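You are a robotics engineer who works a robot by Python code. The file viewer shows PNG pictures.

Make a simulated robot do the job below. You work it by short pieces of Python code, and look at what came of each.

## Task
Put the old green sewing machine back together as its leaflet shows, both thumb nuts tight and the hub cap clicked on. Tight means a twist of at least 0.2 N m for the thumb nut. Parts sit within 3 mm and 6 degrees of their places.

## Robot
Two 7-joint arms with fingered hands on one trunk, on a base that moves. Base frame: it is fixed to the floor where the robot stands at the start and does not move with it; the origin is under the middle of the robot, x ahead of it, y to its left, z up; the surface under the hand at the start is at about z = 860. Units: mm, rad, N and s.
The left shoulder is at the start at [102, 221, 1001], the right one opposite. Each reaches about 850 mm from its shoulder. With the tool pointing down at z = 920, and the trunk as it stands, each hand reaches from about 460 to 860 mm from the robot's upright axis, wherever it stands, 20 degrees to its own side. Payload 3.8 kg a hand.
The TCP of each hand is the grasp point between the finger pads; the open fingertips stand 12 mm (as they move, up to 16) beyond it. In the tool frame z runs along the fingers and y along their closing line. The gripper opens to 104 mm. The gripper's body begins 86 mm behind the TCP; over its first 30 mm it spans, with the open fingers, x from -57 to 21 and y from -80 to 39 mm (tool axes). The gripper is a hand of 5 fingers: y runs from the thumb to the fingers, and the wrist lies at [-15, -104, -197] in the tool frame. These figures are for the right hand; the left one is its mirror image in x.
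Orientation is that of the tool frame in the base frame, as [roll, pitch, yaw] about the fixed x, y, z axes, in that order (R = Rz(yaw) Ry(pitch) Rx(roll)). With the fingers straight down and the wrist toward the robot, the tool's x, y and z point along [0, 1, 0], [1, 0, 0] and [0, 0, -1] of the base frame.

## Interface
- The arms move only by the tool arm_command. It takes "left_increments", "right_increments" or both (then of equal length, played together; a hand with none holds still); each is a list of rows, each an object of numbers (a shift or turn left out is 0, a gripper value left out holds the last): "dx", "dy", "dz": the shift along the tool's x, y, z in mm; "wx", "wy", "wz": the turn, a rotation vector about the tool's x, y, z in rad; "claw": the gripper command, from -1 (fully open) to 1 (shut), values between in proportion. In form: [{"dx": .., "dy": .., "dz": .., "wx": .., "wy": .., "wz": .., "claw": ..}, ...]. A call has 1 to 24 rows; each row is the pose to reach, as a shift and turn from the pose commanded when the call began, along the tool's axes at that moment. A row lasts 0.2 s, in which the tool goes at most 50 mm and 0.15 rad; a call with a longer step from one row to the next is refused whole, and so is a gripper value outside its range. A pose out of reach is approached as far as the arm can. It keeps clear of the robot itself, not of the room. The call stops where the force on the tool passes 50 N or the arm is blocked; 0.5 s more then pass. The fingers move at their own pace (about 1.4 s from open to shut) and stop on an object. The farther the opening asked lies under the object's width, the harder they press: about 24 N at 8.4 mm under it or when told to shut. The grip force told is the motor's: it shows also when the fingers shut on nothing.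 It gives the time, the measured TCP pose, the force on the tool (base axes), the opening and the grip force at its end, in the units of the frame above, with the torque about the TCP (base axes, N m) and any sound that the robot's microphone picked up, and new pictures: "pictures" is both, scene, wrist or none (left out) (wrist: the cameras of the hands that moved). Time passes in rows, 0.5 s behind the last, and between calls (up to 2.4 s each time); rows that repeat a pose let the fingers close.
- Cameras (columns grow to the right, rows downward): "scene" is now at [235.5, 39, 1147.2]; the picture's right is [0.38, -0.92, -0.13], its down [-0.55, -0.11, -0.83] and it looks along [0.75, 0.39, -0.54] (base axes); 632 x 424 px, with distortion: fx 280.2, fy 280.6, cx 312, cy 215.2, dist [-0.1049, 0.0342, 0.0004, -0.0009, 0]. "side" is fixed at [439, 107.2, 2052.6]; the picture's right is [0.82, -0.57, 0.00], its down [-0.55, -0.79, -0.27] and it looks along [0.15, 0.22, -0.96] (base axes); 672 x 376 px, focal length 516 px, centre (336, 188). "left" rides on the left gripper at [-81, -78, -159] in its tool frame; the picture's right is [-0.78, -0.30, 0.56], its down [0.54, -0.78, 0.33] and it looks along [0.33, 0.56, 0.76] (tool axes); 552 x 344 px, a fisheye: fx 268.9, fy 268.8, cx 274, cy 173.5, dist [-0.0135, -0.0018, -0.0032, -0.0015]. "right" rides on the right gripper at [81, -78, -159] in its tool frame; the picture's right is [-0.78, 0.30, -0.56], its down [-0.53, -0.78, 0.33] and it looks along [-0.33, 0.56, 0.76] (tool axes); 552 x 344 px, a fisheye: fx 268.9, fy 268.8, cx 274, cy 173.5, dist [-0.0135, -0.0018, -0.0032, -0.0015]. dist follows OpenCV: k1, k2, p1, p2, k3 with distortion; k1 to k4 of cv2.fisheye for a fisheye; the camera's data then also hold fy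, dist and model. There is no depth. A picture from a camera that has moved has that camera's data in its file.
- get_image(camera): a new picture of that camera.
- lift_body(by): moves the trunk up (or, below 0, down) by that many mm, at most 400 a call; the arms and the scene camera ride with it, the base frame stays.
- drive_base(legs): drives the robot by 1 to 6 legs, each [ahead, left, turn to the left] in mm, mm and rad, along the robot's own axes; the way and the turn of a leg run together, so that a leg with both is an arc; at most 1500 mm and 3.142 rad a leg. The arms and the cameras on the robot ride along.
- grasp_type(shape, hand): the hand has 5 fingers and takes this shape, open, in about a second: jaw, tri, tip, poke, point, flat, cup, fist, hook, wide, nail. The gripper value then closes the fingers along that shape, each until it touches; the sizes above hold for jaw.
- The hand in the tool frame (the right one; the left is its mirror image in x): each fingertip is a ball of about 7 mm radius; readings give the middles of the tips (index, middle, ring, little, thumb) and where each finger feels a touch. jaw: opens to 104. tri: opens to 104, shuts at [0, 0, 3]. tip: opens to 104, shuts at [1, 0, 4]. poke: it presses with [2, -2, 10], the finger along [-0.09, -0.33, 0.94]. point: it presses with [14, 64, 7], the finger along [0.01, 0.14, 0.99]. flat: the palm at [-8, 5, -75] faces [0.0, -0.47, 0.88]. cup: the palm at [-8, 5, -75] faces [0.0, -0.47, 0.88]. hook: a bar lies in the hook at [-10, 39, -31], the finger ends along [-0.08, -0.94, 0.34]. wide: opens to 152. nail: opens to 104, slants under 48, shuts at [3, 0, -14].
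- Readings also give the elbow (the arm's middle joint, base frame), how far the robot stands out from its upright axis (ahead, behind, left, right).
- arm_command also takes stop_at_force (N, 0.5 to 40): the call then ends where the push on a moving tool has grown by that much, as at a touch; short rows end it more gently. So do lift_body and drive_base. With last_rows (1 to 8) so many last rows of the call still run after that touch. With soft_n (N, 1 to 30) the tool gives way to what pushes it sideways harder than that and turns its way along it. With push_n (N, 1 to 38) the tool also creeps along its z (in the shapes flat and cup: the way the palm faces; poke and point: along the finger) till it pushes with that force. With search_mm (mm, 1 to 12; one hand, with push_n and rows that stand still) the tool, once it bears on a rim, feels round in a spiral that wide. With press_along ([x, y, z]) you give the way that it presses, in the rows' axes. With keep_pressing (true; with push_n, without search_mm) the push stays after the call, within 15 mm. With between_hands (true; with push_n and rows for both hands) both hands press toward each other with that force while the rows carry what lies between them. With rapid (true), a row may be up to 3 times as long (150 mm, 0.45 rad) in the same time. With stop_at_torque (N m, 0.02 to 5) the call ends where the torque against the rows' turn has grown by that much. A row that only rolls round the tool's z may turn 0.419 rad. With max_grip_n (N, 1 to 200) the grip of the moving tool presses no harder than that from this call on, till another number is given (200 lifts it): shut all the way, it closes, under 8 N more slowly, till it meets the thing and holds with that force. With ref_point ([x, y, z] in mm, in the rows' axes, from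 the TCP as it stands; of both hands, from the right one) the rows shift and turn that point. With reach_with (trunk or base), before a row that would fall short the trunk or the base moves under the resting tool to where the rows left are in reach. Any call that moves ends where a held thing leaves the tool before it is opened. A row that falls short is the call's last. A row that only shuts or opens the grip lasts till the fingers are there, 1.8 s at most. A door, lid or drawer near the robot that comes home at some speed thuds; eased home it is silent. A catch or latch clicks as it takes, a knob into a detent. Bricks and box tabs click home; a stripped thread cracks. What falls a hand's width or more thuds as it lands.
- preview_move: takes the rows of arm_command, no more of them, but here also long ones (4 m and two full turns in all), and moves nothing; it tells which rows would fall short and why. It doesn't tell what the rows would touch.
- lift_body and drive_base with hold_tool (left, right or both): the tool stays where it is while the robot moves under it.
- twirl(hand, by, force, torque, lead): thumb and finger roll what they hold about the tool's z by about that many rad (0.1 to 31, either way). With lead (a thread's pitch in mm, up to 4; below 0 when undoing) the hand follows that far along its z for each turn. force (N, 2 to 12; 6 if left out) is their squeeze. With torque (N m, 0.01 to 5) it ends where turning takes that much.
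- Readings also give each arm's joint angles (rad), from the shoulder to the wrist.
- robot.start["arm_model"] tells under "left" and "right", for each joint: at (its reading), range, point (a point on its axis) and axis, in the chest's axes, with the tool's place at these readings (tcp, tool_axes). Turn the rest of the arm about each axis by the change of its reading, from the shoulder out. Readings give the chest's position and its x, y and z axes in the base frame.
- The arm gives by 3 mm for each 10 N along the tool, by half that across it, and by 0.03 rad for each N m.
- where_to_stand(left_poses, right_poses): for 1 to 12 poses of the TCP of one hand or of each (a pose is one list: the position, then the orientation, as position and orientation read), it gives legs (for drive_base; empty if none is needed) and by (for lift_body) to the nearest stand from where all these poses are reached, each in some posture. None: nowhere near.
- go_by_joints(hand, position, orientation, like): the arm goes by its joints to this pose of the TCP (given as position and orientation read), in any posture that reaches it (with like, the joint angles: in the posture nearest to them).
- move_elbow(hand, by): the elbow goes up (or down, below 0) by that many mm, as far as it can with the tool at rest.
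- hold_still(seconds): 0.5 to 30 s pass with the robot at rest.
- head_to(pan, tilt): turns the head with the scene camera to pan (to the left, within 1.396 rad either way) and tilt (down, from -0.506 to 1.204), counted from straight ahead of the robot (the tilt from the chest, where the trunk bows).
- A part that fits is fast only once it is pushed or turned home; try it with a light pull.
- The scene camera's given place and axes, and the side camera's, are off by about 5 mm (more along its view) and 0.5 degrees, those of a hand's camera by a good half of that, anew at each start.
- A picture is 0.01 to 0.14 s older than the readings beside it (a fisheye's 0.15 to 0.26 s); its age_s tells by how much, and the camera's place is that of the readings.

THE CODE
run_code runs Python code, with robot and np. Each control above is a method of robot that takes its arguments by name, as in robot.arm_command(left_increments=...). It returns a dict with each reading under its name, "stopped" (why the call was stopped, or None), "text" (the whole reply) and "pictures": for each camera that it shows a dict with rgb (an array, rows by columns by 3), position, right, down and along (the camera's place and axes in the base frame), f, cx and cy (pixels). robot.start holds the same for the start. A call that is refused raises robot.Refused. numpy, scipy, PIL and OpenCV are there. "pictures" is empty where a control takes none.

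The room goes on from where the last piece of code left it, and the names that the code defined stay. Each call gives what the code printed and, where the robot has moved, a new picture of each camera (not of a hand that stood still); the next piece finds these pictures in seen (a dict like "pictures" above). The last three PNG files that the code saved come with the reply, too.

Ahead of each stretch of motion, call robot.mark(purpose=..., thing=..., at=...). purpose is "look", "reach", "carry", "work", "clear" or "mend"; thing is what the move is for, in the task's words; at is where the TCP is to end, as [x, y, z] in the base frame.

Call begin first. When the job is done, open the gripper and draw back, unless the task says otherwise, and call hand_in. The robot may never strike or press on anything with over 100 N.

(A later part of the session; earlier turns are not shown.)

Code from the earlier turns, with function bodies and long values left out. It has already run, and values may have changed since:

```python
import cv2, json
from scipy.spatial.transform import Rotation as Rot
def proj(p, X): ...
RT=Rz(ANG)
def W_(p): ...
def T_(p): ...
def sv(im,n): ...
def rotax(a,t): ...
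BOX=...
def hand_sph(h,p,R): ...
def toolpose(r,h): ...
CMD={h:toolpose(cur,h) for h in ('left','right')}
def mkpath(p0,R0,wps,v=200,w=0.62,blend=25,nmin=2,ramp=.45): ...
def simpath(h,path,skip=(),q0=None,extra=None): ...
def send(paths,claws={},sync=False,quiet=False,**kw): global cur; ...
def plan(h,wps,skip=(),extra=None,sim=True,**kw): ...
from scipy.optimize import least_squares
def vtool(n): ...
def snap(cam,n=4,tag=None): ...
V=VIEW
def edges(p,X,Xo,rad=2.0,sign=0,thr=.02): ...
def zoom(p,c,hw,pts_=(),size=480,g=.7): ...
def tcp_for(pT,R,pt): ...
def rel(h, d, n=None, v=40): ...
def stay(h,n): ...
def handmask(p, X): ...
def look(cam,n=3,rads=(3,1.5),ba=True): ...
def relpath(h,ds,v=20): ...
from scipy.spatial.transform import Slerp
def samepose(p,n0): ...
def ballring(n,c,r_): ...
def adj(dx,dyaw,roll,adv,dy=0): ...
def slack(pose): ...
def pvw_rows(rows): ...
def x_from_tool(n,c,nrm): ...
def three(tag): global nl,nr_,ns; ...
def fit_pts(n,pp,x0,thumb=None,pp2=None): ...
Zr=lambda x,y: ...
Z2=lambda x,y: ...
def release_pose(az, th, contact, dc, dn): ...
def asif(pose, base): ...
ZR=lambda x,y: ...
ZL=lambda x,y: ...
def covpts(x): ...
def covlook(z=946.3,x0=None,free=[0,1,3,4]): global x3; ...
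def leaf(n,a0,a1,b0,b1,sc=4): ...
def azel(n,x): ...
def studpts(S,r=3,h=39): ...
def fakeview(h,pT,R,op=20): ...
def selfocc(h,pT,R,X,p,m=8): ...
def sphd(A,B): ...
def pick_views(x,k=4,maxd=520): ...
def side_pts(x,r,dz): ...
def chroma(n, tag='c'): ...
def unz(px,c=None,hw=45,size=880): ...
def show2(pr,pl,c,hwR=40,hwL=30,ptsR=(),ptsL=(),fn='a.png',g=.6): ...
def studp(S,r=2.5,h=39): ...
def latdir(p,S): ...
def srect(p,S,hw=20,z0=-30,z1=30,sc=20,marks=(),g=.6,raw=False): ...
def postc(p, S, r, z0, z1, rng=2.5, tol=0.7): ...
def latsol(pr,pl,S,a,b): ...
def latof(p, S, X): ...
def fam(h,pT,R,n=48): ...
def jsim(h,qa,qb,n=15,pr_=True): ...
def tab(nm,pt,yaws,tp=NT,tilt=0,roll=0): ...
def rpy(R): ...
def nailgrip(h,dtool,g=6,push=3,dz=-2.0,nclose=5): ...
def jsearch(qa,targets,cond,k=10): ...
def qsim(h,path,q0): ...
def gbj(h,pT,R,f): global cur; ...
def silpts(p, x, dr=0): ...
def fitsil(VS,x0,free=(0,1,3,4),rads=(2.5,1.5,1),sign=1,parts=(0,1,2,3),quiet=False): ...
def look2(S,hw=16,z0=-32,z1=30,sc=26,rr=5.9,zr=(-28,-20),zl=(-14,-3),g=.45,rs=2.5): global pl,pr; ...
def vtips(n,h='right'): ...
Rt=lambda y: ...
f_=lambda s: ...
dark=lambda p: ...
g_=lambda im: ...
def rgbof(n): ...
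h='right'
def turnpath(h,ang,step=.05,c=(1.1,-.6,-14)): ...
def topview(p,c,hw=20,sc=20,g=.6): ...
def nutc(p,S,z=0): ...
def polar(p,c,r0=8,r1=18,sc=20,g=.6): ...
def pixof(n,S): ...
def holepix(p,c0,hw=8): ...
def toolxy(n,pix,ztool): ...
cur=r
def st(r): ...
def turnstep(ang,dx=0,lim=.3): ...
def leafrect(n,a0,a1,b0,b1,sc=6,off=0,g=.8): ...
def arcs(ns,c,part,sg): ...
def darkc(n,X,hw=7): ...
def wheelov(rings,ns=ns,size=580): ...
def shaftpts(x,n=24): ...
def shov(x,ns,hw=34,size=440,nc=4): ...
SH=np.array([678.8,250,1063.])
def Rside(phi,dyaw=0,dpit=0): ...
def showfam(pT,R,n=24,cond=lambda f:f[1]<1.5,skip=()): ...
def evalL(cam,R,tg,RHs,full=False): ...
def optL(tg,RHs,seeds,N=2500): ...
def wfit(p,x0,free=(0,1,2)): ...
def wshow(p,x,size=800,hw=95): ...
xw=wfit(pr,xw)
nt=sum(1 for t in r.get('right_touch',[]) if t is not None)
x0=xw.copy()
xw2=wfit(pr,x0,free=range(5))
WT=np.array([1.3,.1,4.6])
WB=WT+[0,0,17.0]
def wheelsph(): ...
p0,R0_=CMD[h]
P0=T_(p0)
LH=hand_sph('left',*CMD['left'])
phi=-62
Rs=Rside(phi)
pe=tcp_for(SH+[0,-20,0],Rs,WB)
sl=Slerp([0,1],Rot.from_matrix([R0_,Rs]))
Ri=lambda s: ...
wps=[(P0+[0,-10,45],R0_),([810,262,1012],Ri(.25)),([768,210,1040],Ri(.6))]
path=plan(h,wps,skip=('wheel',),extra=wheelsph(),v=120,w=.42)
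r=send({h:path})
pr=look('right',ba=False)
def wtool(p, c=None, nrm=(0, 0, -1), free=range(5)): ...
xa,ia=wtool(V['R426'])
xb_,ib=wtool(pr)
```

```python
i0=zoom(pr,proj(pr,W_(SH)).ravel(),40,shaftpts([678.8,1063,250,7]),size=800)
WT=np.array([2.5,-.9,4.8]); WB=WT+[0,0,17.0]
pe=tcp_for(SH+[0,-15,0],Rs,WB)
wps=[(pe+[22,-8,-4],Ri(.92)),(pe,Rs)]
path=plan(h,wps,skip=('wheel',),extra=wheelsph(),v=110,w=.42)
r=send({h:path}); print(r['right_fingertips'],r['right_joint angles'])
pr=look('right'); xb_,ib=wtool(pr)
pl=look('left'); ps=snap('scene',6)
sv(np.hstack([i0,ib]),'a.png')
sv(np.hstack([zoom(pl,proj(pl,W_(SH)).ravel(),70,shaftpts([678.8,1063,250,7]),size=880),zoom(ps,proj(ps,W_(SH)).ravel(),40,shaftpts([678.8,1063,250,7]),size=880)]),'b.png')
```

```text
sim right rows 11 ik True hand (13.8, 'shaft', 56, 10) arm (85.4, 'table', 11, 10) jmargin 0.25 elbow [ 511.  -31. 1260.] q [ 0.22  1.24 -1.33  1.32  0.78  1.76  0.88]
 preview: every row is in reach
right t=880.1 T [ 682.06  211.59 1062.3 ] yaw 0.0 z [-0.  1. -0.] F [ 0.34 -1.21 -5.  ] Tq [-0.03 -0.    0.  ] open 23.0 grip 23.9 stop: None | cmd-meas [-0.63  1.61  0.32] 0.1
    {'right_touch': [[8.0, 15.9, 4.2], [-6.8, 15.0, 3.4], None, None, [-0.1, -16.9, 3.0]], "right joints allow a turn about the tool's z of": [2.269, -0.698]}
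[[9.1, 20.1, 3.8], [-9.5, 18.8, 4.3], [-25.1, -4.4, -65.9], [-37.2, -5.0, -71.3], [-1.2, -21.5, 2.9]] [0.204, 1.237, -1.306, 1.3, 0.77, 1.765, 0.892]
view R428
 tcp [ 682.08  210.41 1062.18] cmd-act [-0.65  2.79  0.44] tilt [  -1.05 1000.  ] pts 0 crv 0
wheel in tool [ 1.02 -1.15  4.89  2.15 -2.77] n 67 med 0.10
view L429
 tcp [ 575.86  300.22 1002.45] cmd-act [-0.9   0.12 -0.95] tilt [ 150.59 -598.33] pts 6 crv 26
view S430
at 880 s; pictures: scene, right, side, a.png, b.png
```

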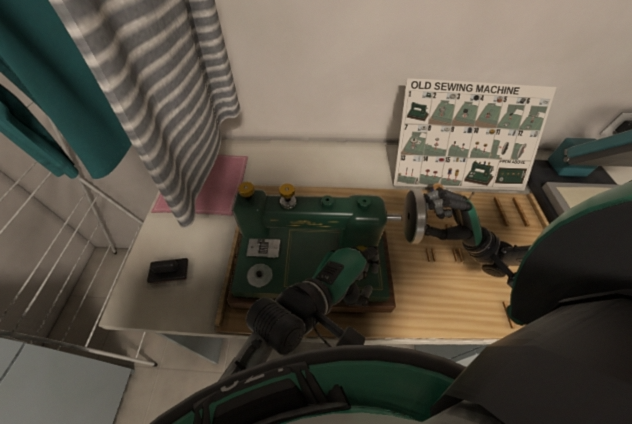

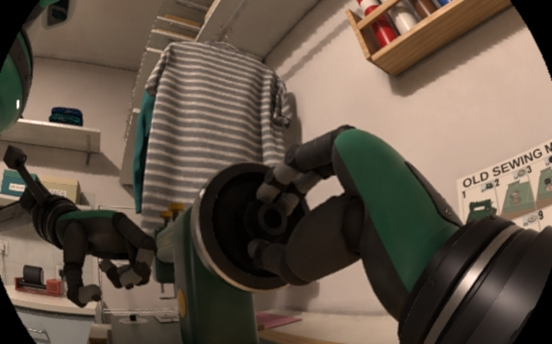

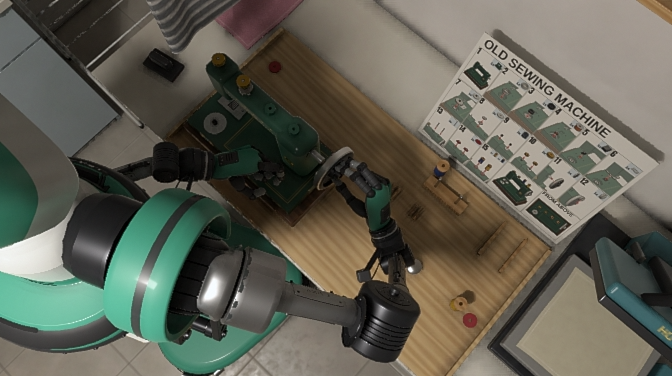

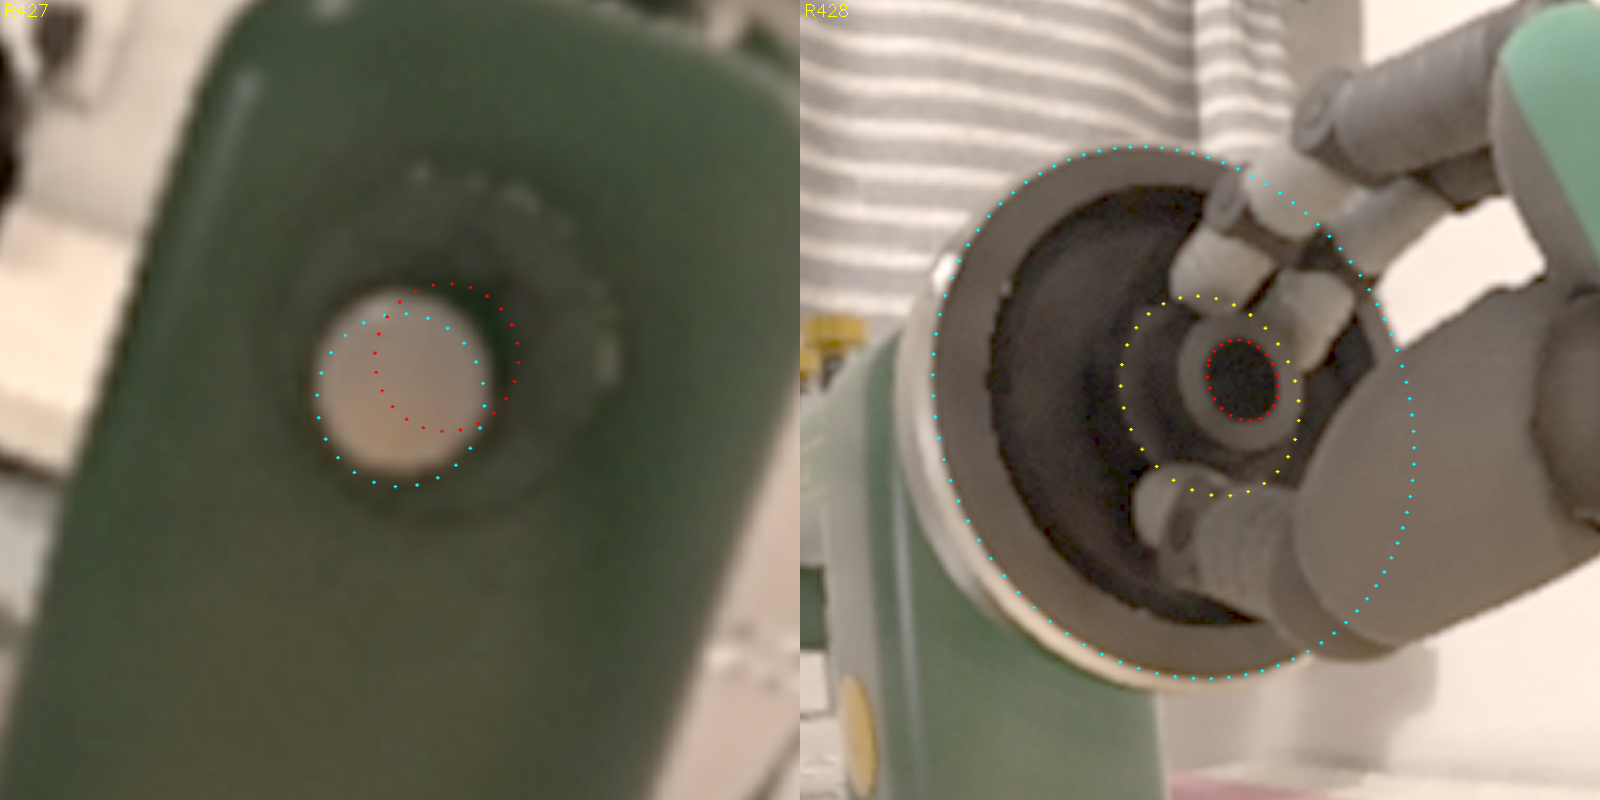

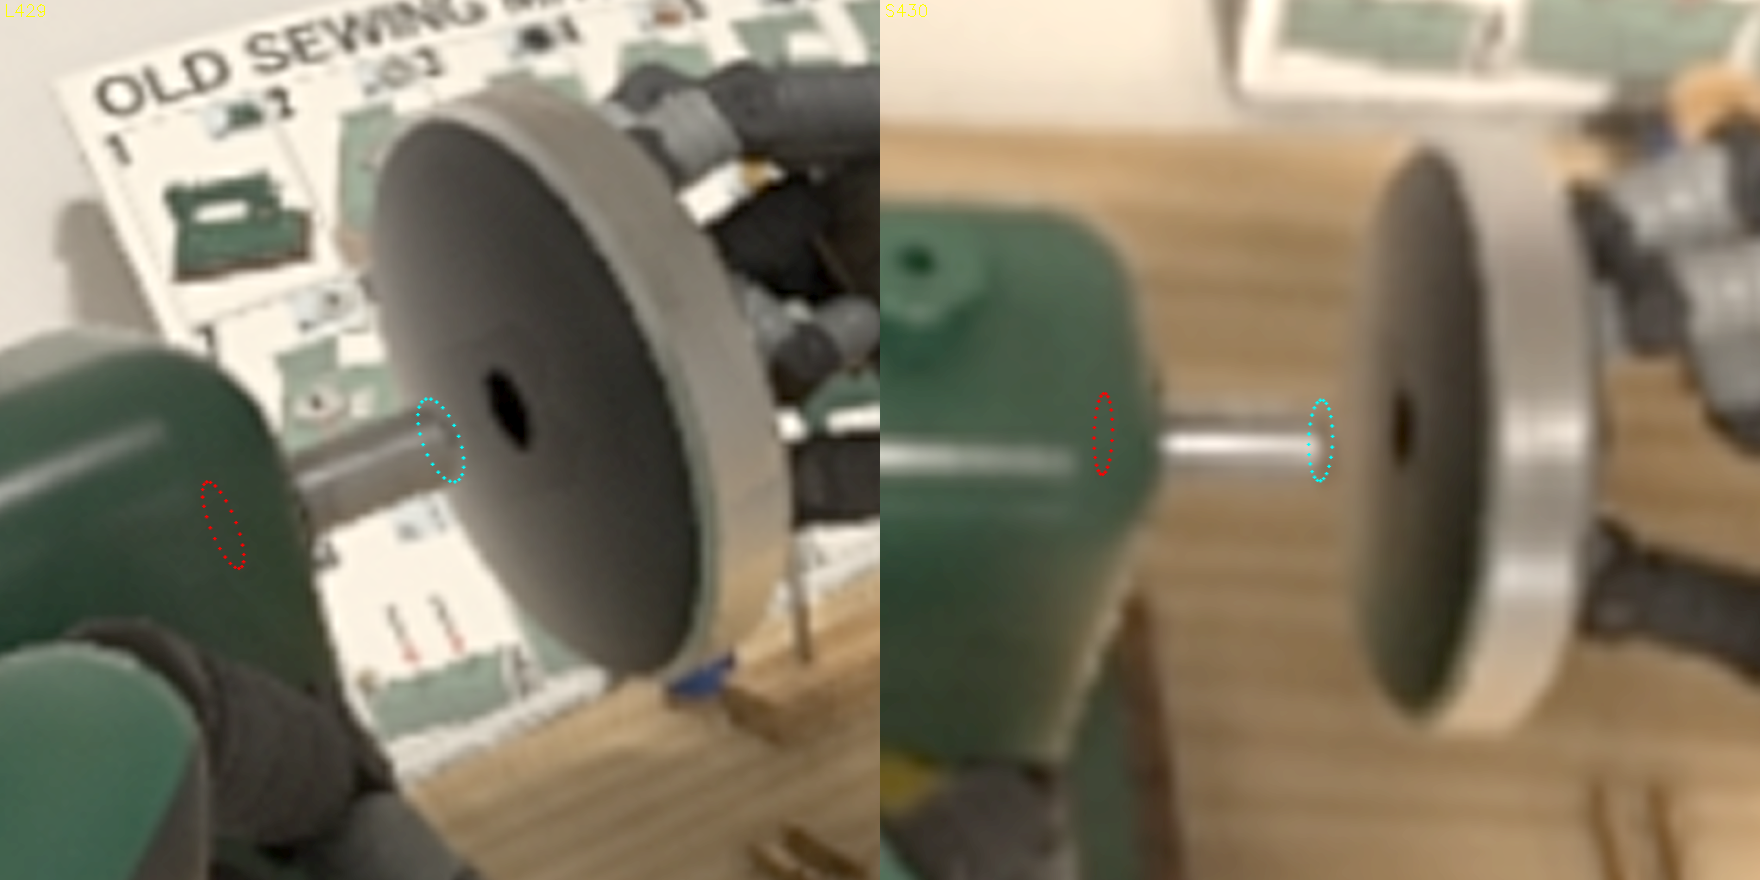

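```python
wtool(V['R425'],c=[0,.8,4.6]); wtool(V['R424'],c=[-1.3,1.8,15.8])
def perp(p,S=SH):
    d=np.array(S)-T_(np.array(p['position'])); e=np.cross(d,[0,1.,0]); e/=np.linalg.norm(e); return e if e[2]>0 else -e
def hrect(p,S=SH,v0=215,v1=290,hw=22,sc=22,g=.6,raw=False,marks=()):
    e=perp(p,S); vv=np.arange(v1,v0,-1/sc); s=np.arange(hw,-hw,-1/sc)
    X=np.array([S[0],0,S[2]])+vv[None,:,None]*np.array([0,1.,0])+s[:,None,None]*e; uv=proj(p,X@RT.T).astype(np.float32)
    im=cv2.remap(p['rgb'].astype(np.float32),uv[...,0],uv[...,1],cv2.INTER_CUBIC).clip(0,255)
    if raw: return vv,s,im
    im=(255*(im/max(np.percentile(im,99.5),1)).clip(0,1)**g).astype(np.uint8).copy()
    for k in range(-hw,hw+1):
        y=int(round((hw-k)*sc)); cv2.line(im,(0,y),(14 if k%5==0 else 6,y),(0,255,255),1)
        if k%5==0: cv2.putText(im,str(k),(16,y+4),0,.4,(0,255,255),1)
    for k in range(int(v0),int(v1)+1,5): x=int(round((v1-k)*sc)); cv2.line(im,(x,0),(x,12),(0,255,255),1); cv2.putText(im,str(k),(x-12,26),0,.4,(0,255,255),1)
    for i,m in enumerate(marks):
        y=int(round((hw-m)*sc))
        for x in range(0,im.shape[1],14): cv2.line(im,(x,y),(x+3,y),(255,0,0),1)
    cv2.putText(im,p['name'],(60,50),0,.6,(255,255,0),1); return im
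print(perp(pl),perp(ps))
sv(np.vstack([hrect(pl,marks=(-7,0,7),hw=18),hrect(ps,marks=(-7,0,7),hw=18)]),'a.png')
def backfit(ps_,x0,r_=49.17):
    x=np.array(x0,float); t=np.radians(np.arange(0,360,4.))
    def pts(x,t,r_):
        Rm=rotax([0,0,1],np.radians(x[3]))@rotax([1,0,0],np.radians(x[4])); return (x[:3]+np.c_[r_*np.cos(t),0*t,r_*np.sin(t)]@Rm.T)@RT.T
    for rad in (3,2,1.2):
        E=[(p,)+edges(p,pts(x,t,r_),pts(x,t,r_+1),rad,1) for p in ps_]
        so=least_squares(lambda y:np.concatenate([((proj(p,pts(y,t[ok],r_))-uv[ok])*nr[ok]).sum(1) for p,uv,nr,ok in E]),x,loss='cauchy',f_scale=.25); x=so.x
    print('back face',x.round(2),len(so.fun),'med %.2f'%np.median(np.abs(so.fun))); return x,pts(x,t,r_)
xL,P_=backfit([pl],[679,235,1063,0,0]); xS,P2_=backfit([ps],[679,235,1063,0,0]); xLS,P3_=backfit([pl,ps],[679,235,1063,0,0])
sv(np.hstack([zoom(pl,proj(pl,W_(SH)).ravel(),70,[P_],size=880),zoom(ps,proj(ps,W_(SH)).ravel(),40,[P2_],size=880)]),'b.png')
Rm=rotax([1,0,0],np.radians(xb_[3]))@rotax([0,1,0],np.radians(xb_[4])); t_,R_=vtool(pr['name']); print('axis by right cam',T_(R_@Rm[:,2])*57.3,'back centre',T_(t_+R_@(xb_[:3]+17*Rm[:,2])))
```

```text
wheel in tool [0.29 0.61 4.24 0.64 0.1 ] n 65 med 0.12
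wheel in tool [-1.16  1.64 15.35  0.68 -0.12] n 65 med 0.09
[ 0.31 -0.    0.95] [ 0.81 -0.    0.59]
back face [ 682.57  233.12 1062.7    -2.17   -3.4 ] 80 med 0.18
back face [ 683.7   231.9  1059.75   -2.12   -3.58] 68 med 0.12
back face [ 682.1   233.27 1062.79   -2.24   -3.52] 150 med 0.17
axis by right cam [ 1.39 57.19 -3.19] back centre [ 681.05  232.27 1060.69]
at 880 s; pictures: a.png, b.png
```

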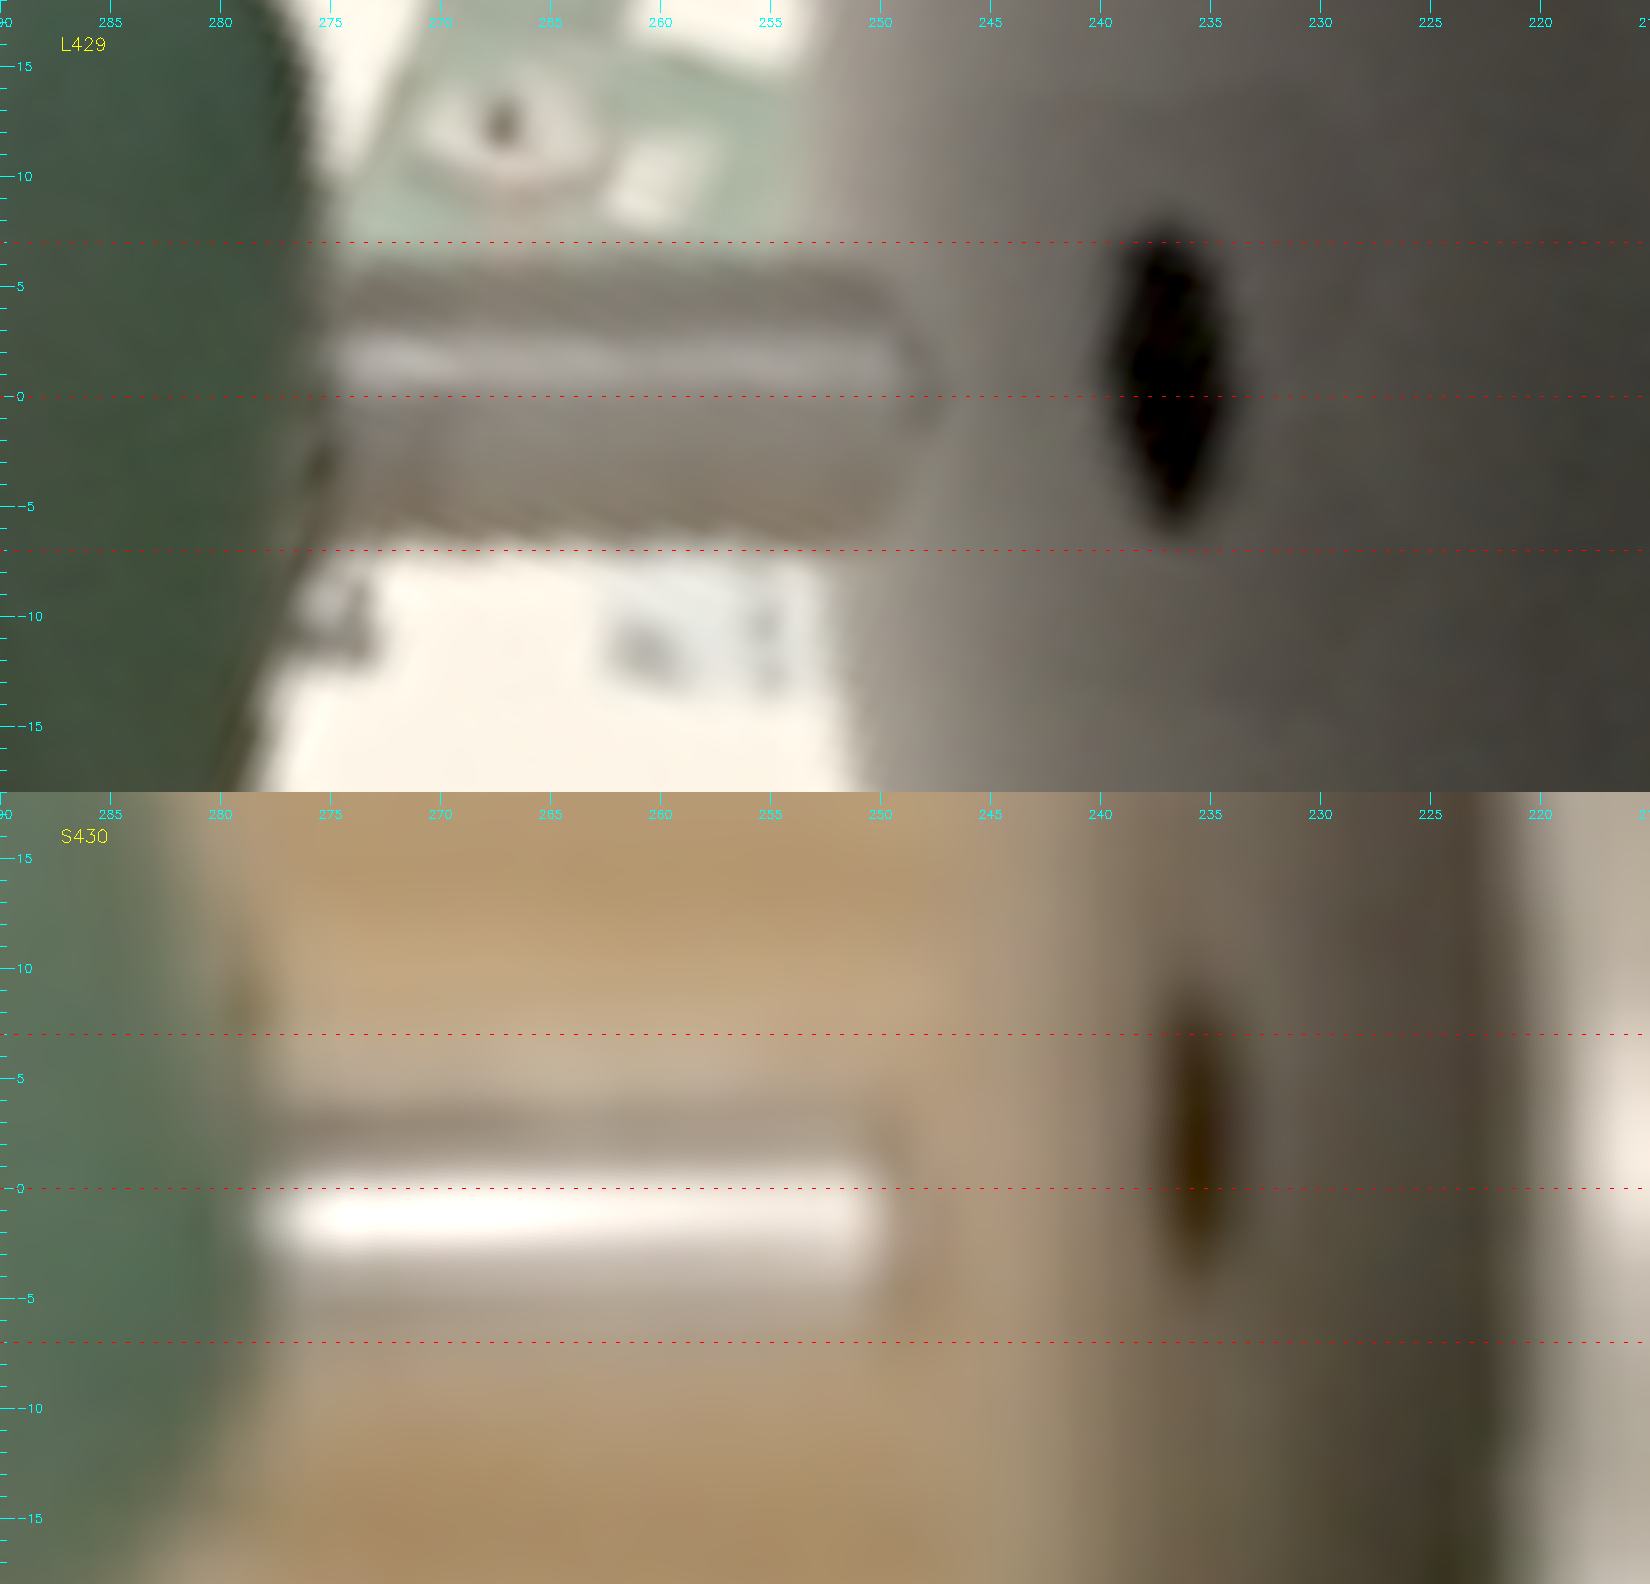

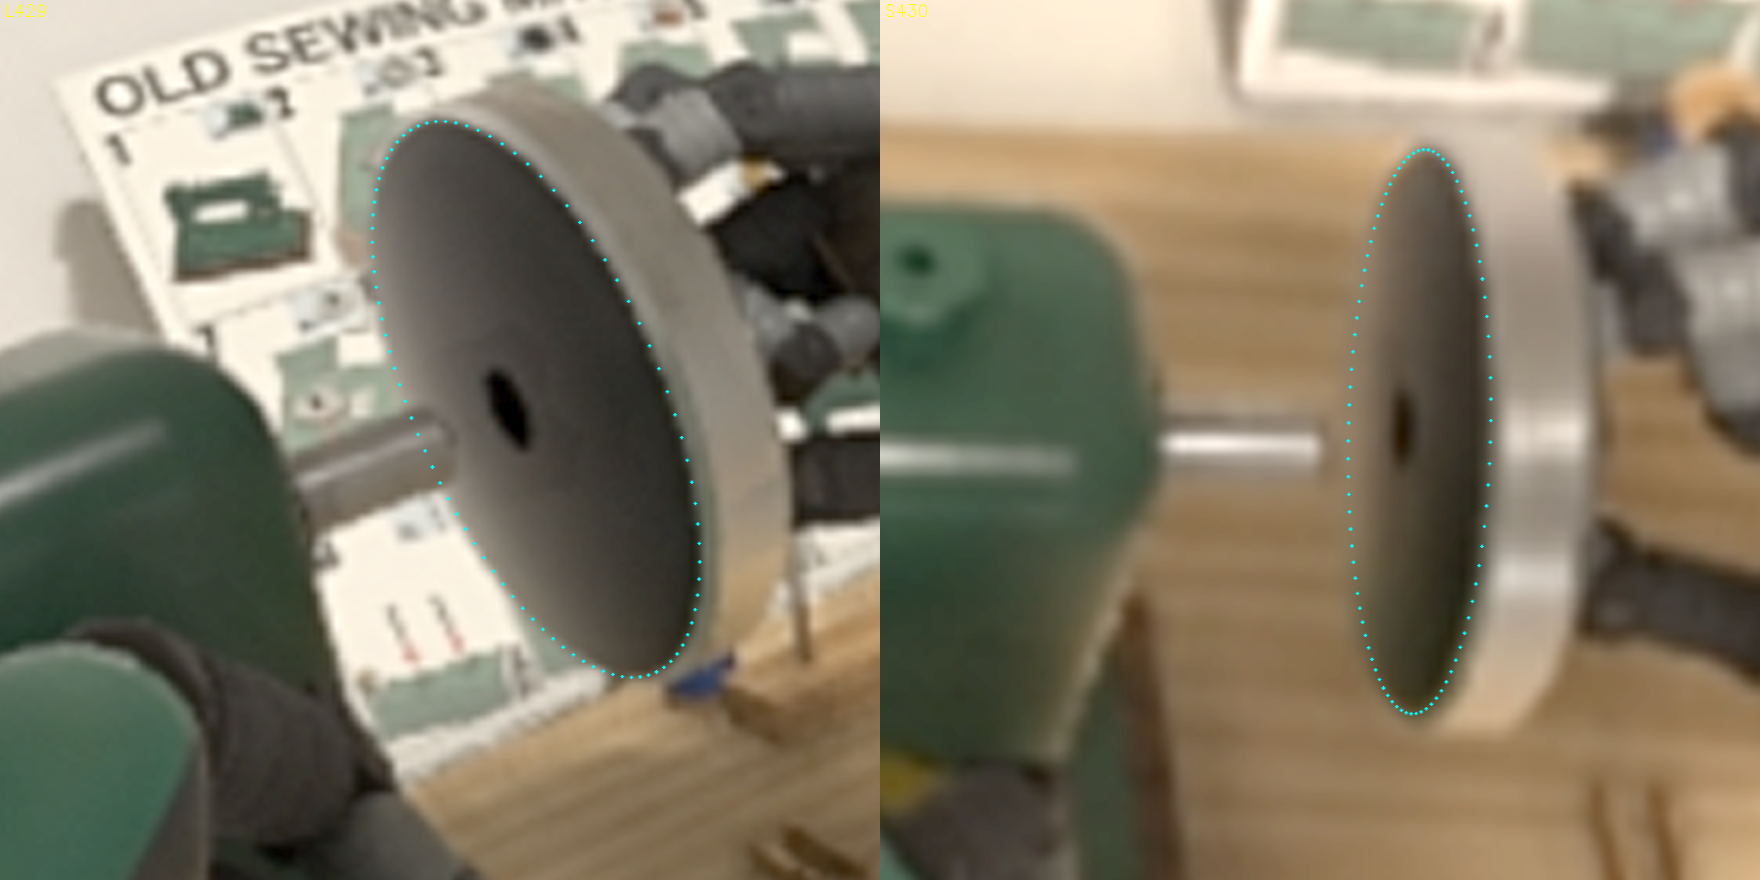

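```python
def adjust(h,d,rv,pivT,v=20,w=.15):
    # shift d and turn rv (deg, tray axes) about the tray point pivT
    p,R=CMD[h]; Q=RT@Rot.from_rotvec(np.radians(rv)).as_matrix()@RT.T; c=W_(pivT)
    return mkpath(p,R,[(c+Q@(p-c)+W_(d),Q@R)],v=v,w=w,ramp=.25)
path=adjust(h,[-3.8,11,0],[3.4,0,2.0],[682,235,1062.7]); simpath(h,path,skip=('wheel',))
r=send({h:path},stop_at_force=5)
def wlook(x0):
    global pl,ps,pr
    pl=snap('left',5); samepose(pl,'L429'); ps=snap('scene',8); pr=look('right',ba=False); wtool(pr)
    a=backfit([pl],x0)[0]; b=backfit([ps],x0)[0]; c=backfit([pl,ps],x0)[0]
    sv(np.vstack([hrect(pl,marks=(-7.1,-.45,6.2),hw=18),hrect(ps,marks=(-8.3,-1.7,4.9),hw=18)]),'a.png'); return c
xLS=wlook([678.5,244,1062.7,0,0])
```

```text
sim right rows 5 ik True hand (34.9, 'table', 0, 4) arm (72.2, 'table', 11, 4) jmargin 0.22 elbow [ 512.  -22. 1245.] q [ 0.22  1.18 -1.3   1.28  0.75  1.79  0.91]
right t=881.5 T [ 678.29  222.08 1061.8 ] yaw -3.9 z [-0.04  1.    0.06] F [-0.35  0.28 -4.8 ] Tq [-0.09 -0.01 -0.03] open 23.0 grip 24.0 stop: None | cmd-meas [ 0.1   2.15 -0.47] 0.32
    {'right_touch': [[8.0, 15.6, 3.7], [-7.2, 14.6, 4.8], None, None, [-0.5, -17.0, 3.3]], "right joints allow a turn about the tool's z of": [2.094, -0.524]}
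view L431
view S432
view R433
 tcp [ 679.42  221.74 1061.37] cmd-act [-1.03  2.5  -0.05] tilt [-39.26 997.61] pts 3 crv 0
wheel in tool [ 0.92 -1.2   4.67  2.13 -3.21] n 71 med 0.09
back face [ 678.52  242.8  1063.38    0.      0.01] 84 med 0.15
back face [ 679.72  243.19 1060.7    -0.06   -0.32] 82 med 0.17
back face [ 676.51  244.23 1064.36   -0.04   -0.55] 166 med 0.26
at 882 s; pictures: scene, right, side, a.png
```

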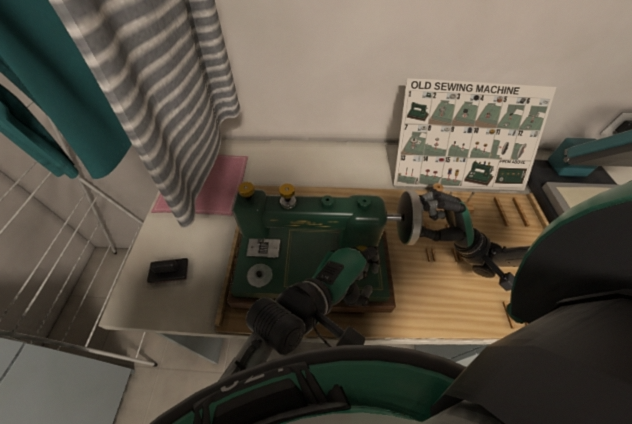

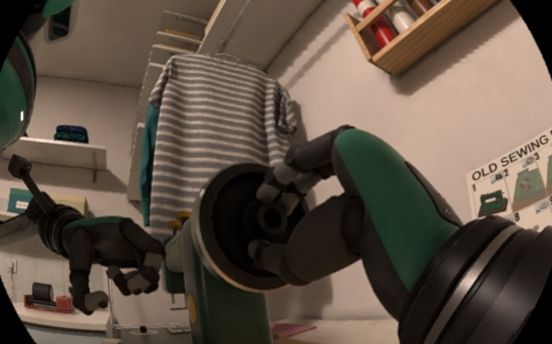

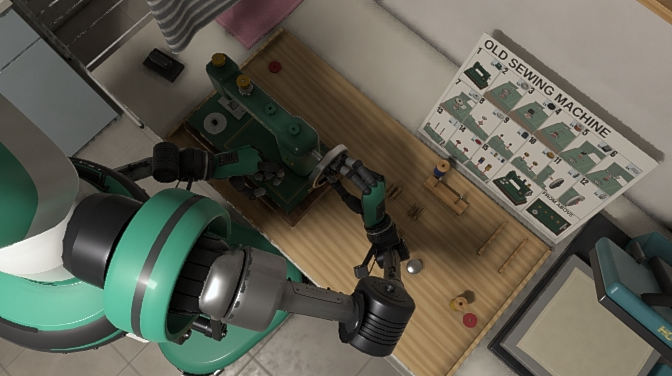

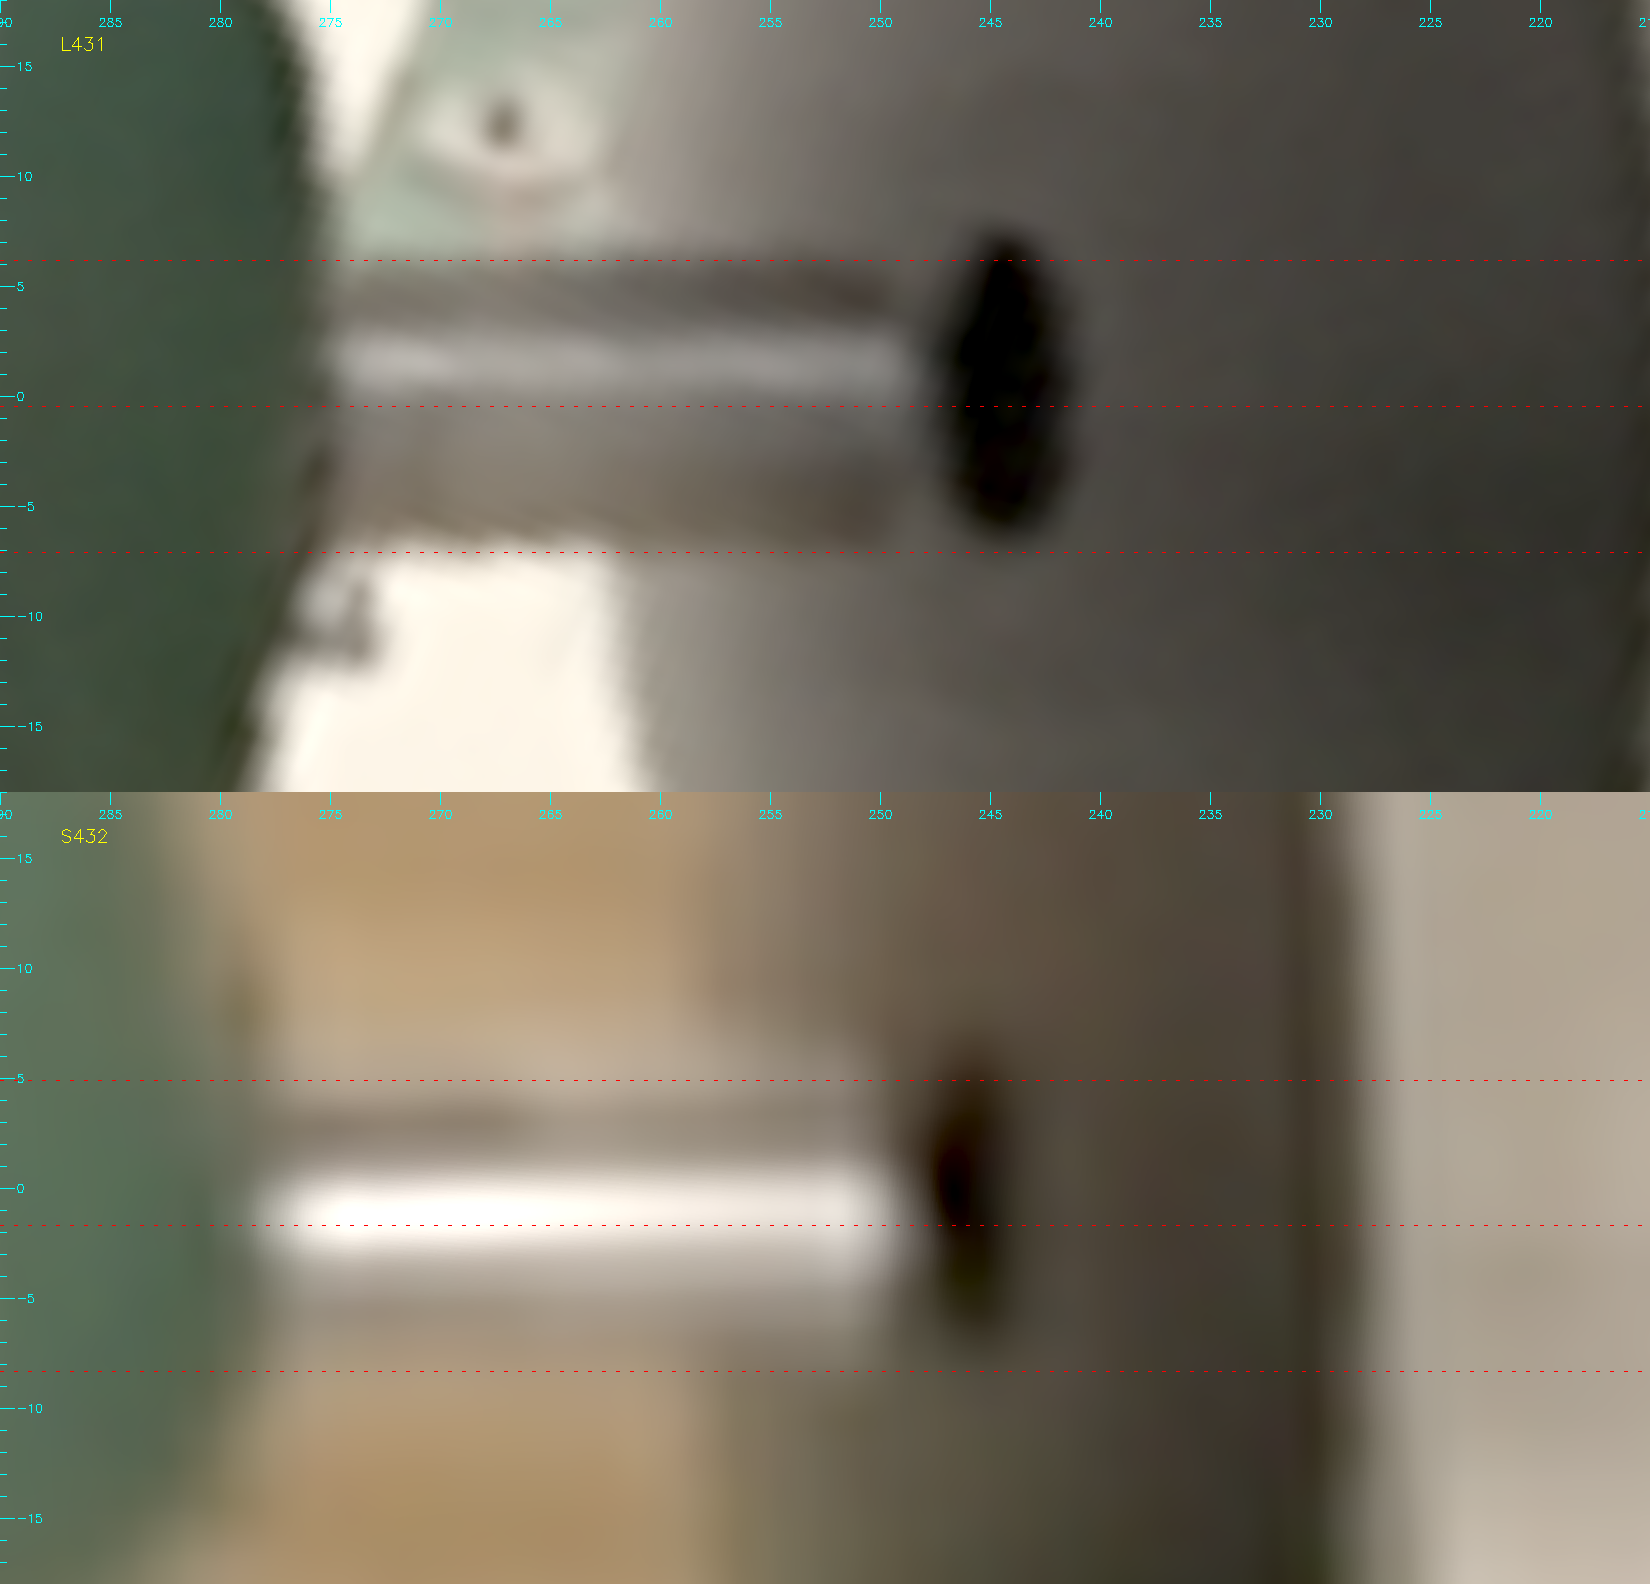

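```python
r=send({h:relpath(h,[(-.15,2.5,-.9),(-.15,12,-.9)],v=12)},stop_at_force=4.5)
xLS=wlook([678.5,243+T_(toolpose(cur,h)[0])[1]-222.08,1062.7,0,0])
```

```text
right t=883.4 T [ 678.58  233.71 1061.1 ] yaw -3.8 z [-0.04  1.    0.06] F [ 0.25 -0.26 -4.  ] Tq [-0.07 -0.    0.02] open 22.7 grip 23.7 stop: None | cmd-meas [-0.34  2.53 -0.67] 0.36
    {'right_touch': [[8.4, 16.4, 3.8], [-6.0, 15.9, 4.9], None, None, [-0.3, -17.3, 3.3]], "right joints allow a turn about the tool's z of": [2.094, -0.524]}
view L434
view S435
view R436
 tcp [ 678.52  233.85 1060.83] cmd-act [-0.28  2.38 -0.4 ] tilt [-38.99 997.57] pts 2 crv 0
wheel in tool [ 1.59 -1.11  4.72  3.13 -3.35] n 68 med 0.13
back face [ 676.91  255.71 1062.69   -0.05   -0.74] 82 med 0.17
back face [ 679.59  255.33 1059.01    0.4    -0.64] 84 med 0.18
back face [ 676.02  256.36 1063.14    0.04   -1.02] 164 med 0.21
at 884 s; pictures: scene, right, side, a.png
```

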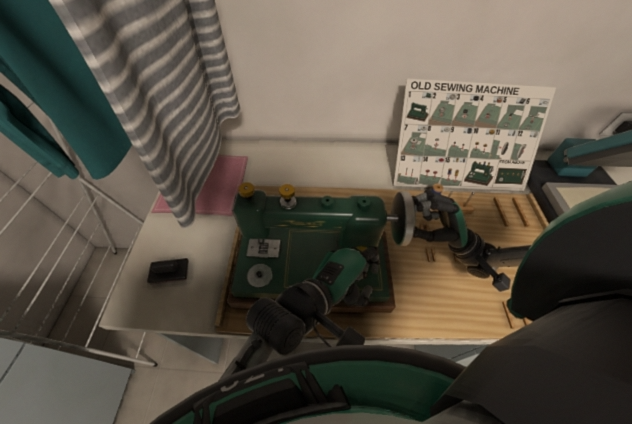

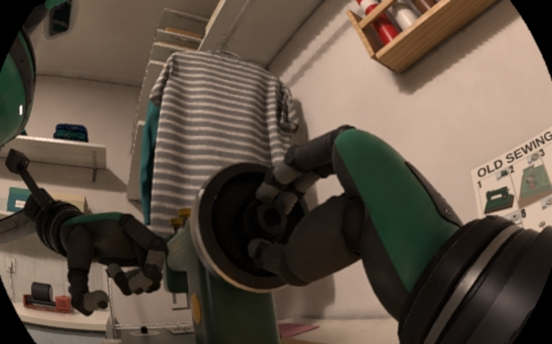

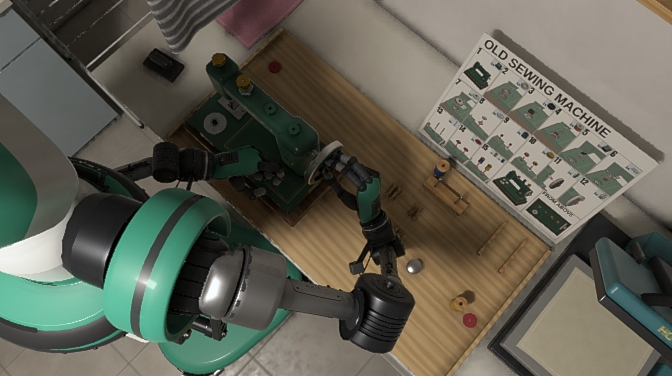

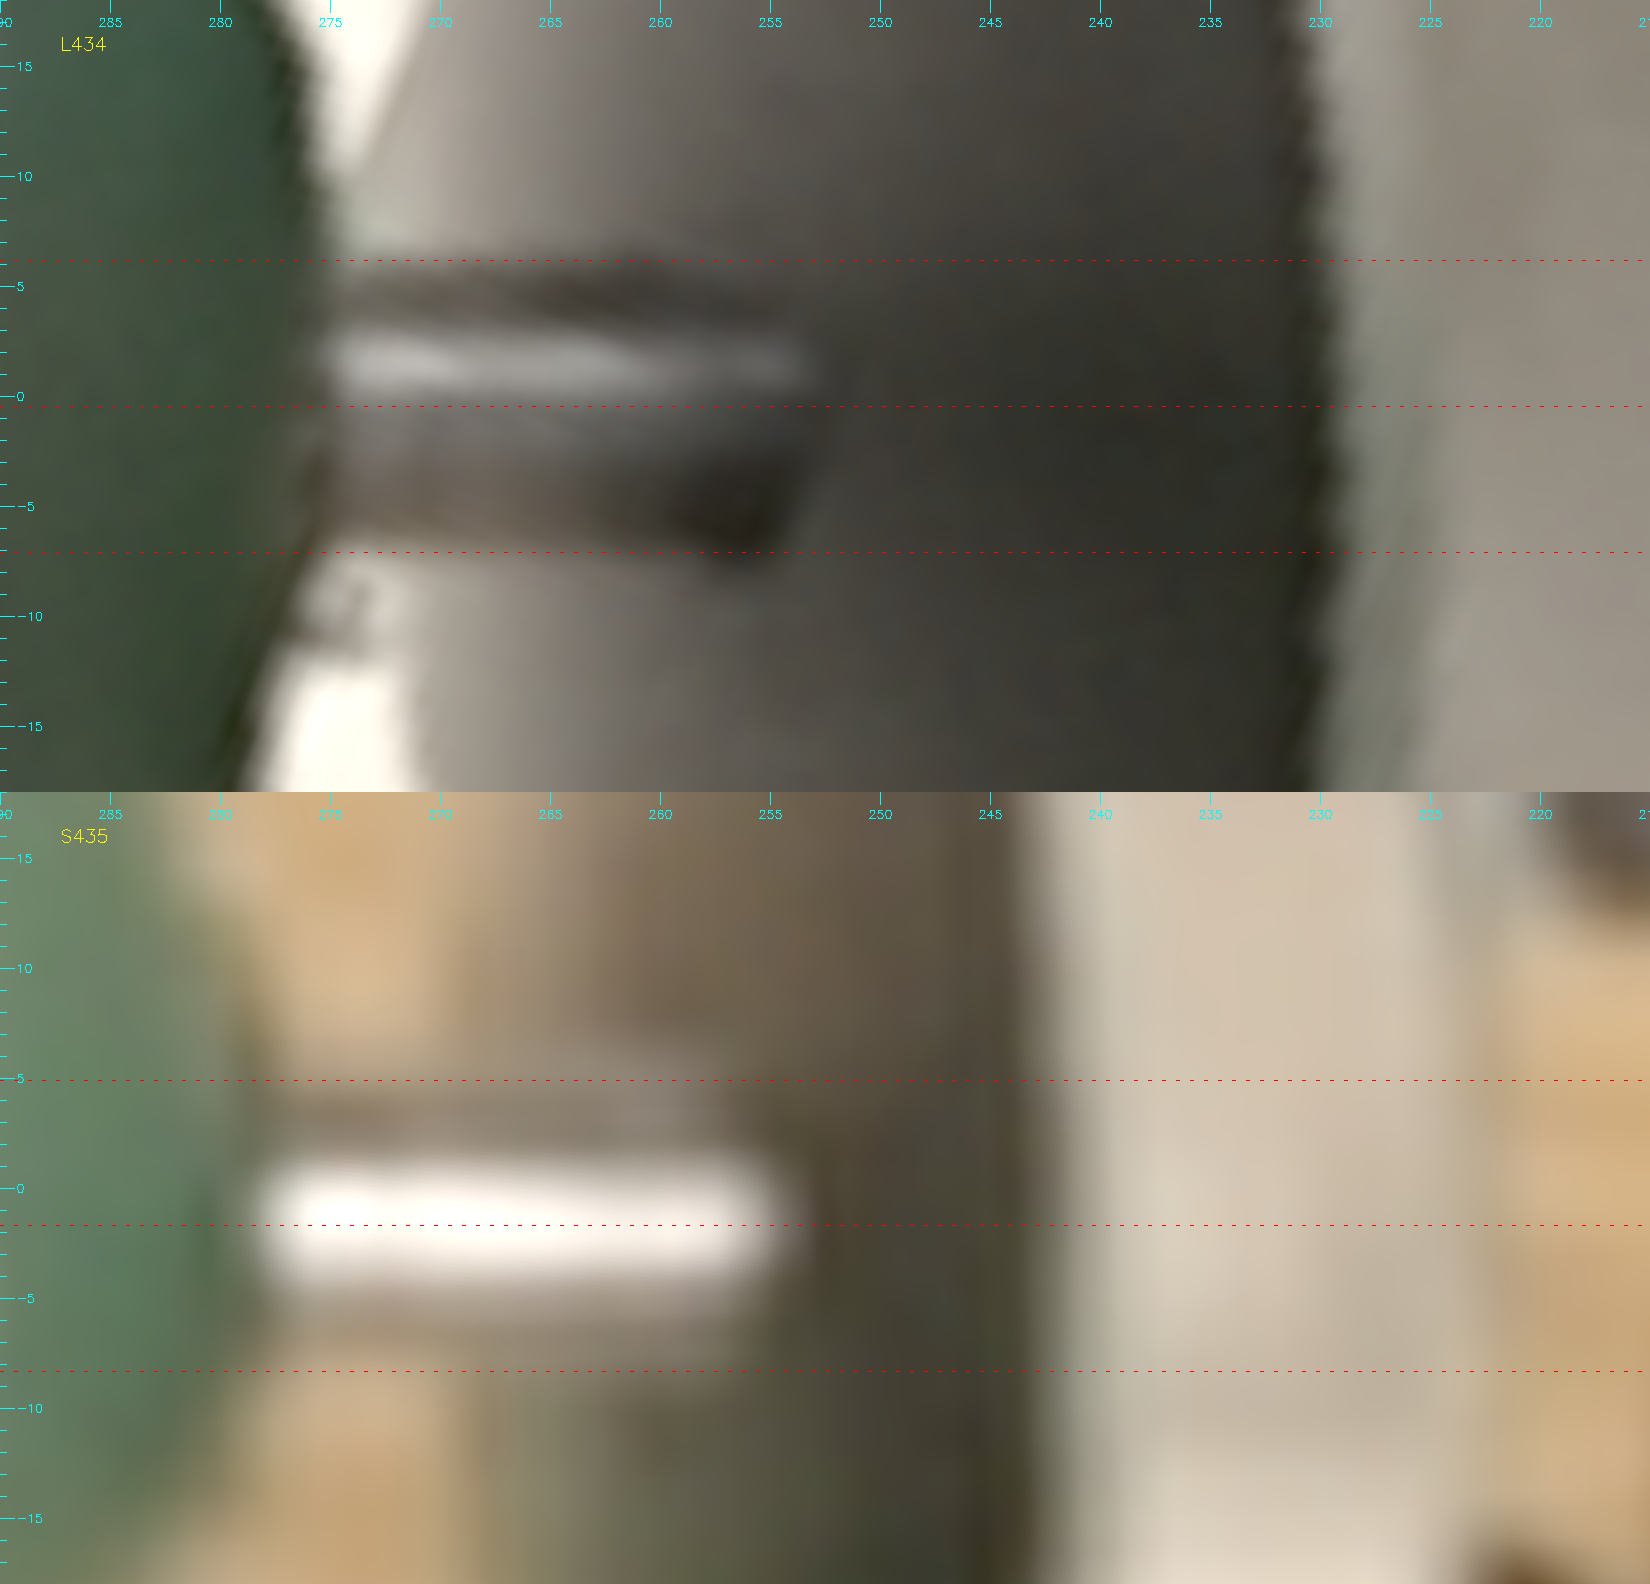

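```python
r=send({h:relpath(h,[(0,30,.4)],v=20)},stop_at_force=7)
xLS=wlook([678.5,243+T_(toolpose(cur,h)[0])[1]-222.08,1062.7,0,0])
sv(np.hstack([zoom(pl,proj(pl,W_(SH)).ravel(),70,size=600),zoom(ps,proj(ps,W_(SH)).ravel(),40,size=600),zoom(pr,[255,215],70,size=600,g=.45)]),'a.png')
```

```text
right t=885.9 T [ 679.37  255.68 1061.8 ] yaw -3.8 z [-0.04  1.    0.06] F [ 0.14 -2.08 -5.1 ] Tq [-0.05  0.   -0.01] open 22.6 grip 24.0 stop: stopped in row 9 (right hand): the force on the tool changed by as much as was asked; the commanded pose now lies on the row's line, as far along as the tool got | cmd-meas [-1.13 10.55 -0.97] 0.41
    {'right_touch': [[7.7, 16.3, 4.0], [-7.1, 15.2, 4.0], None, None, [0.6, -18.3, 2.5]], "right joints allow a turn about the tool's z of": [2.094, -0.873], 'stopped in row 9 (right hand)': "the force on the tool changed by as much as was asked; the commanded pose now lies on the row's line, as far along as the tool got"}
view L437
view S438
view R439
 tcp [ 678.8   256.89 1061.36] cmd-act [ 0.57 -1.21  0.44] tilt [-40.37 997.54] pts 1 crv 0
wheel in tool [ 1.85 -1.43  4.59  2.25 -2.8 ] n 67 med 0.12
back face [ 677.94  278.73 1062.65   -0.62   -0.59] 69 med 0.16
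back face [ 679.19  277.96 1059.94   -0.45   -1.08] 77 med 0.14
back face [ 676.91  279.12 1062.97   -0.7    -0.71] 144 med 0.19
at 886 s; pictures: scene, right, side, a.png
```

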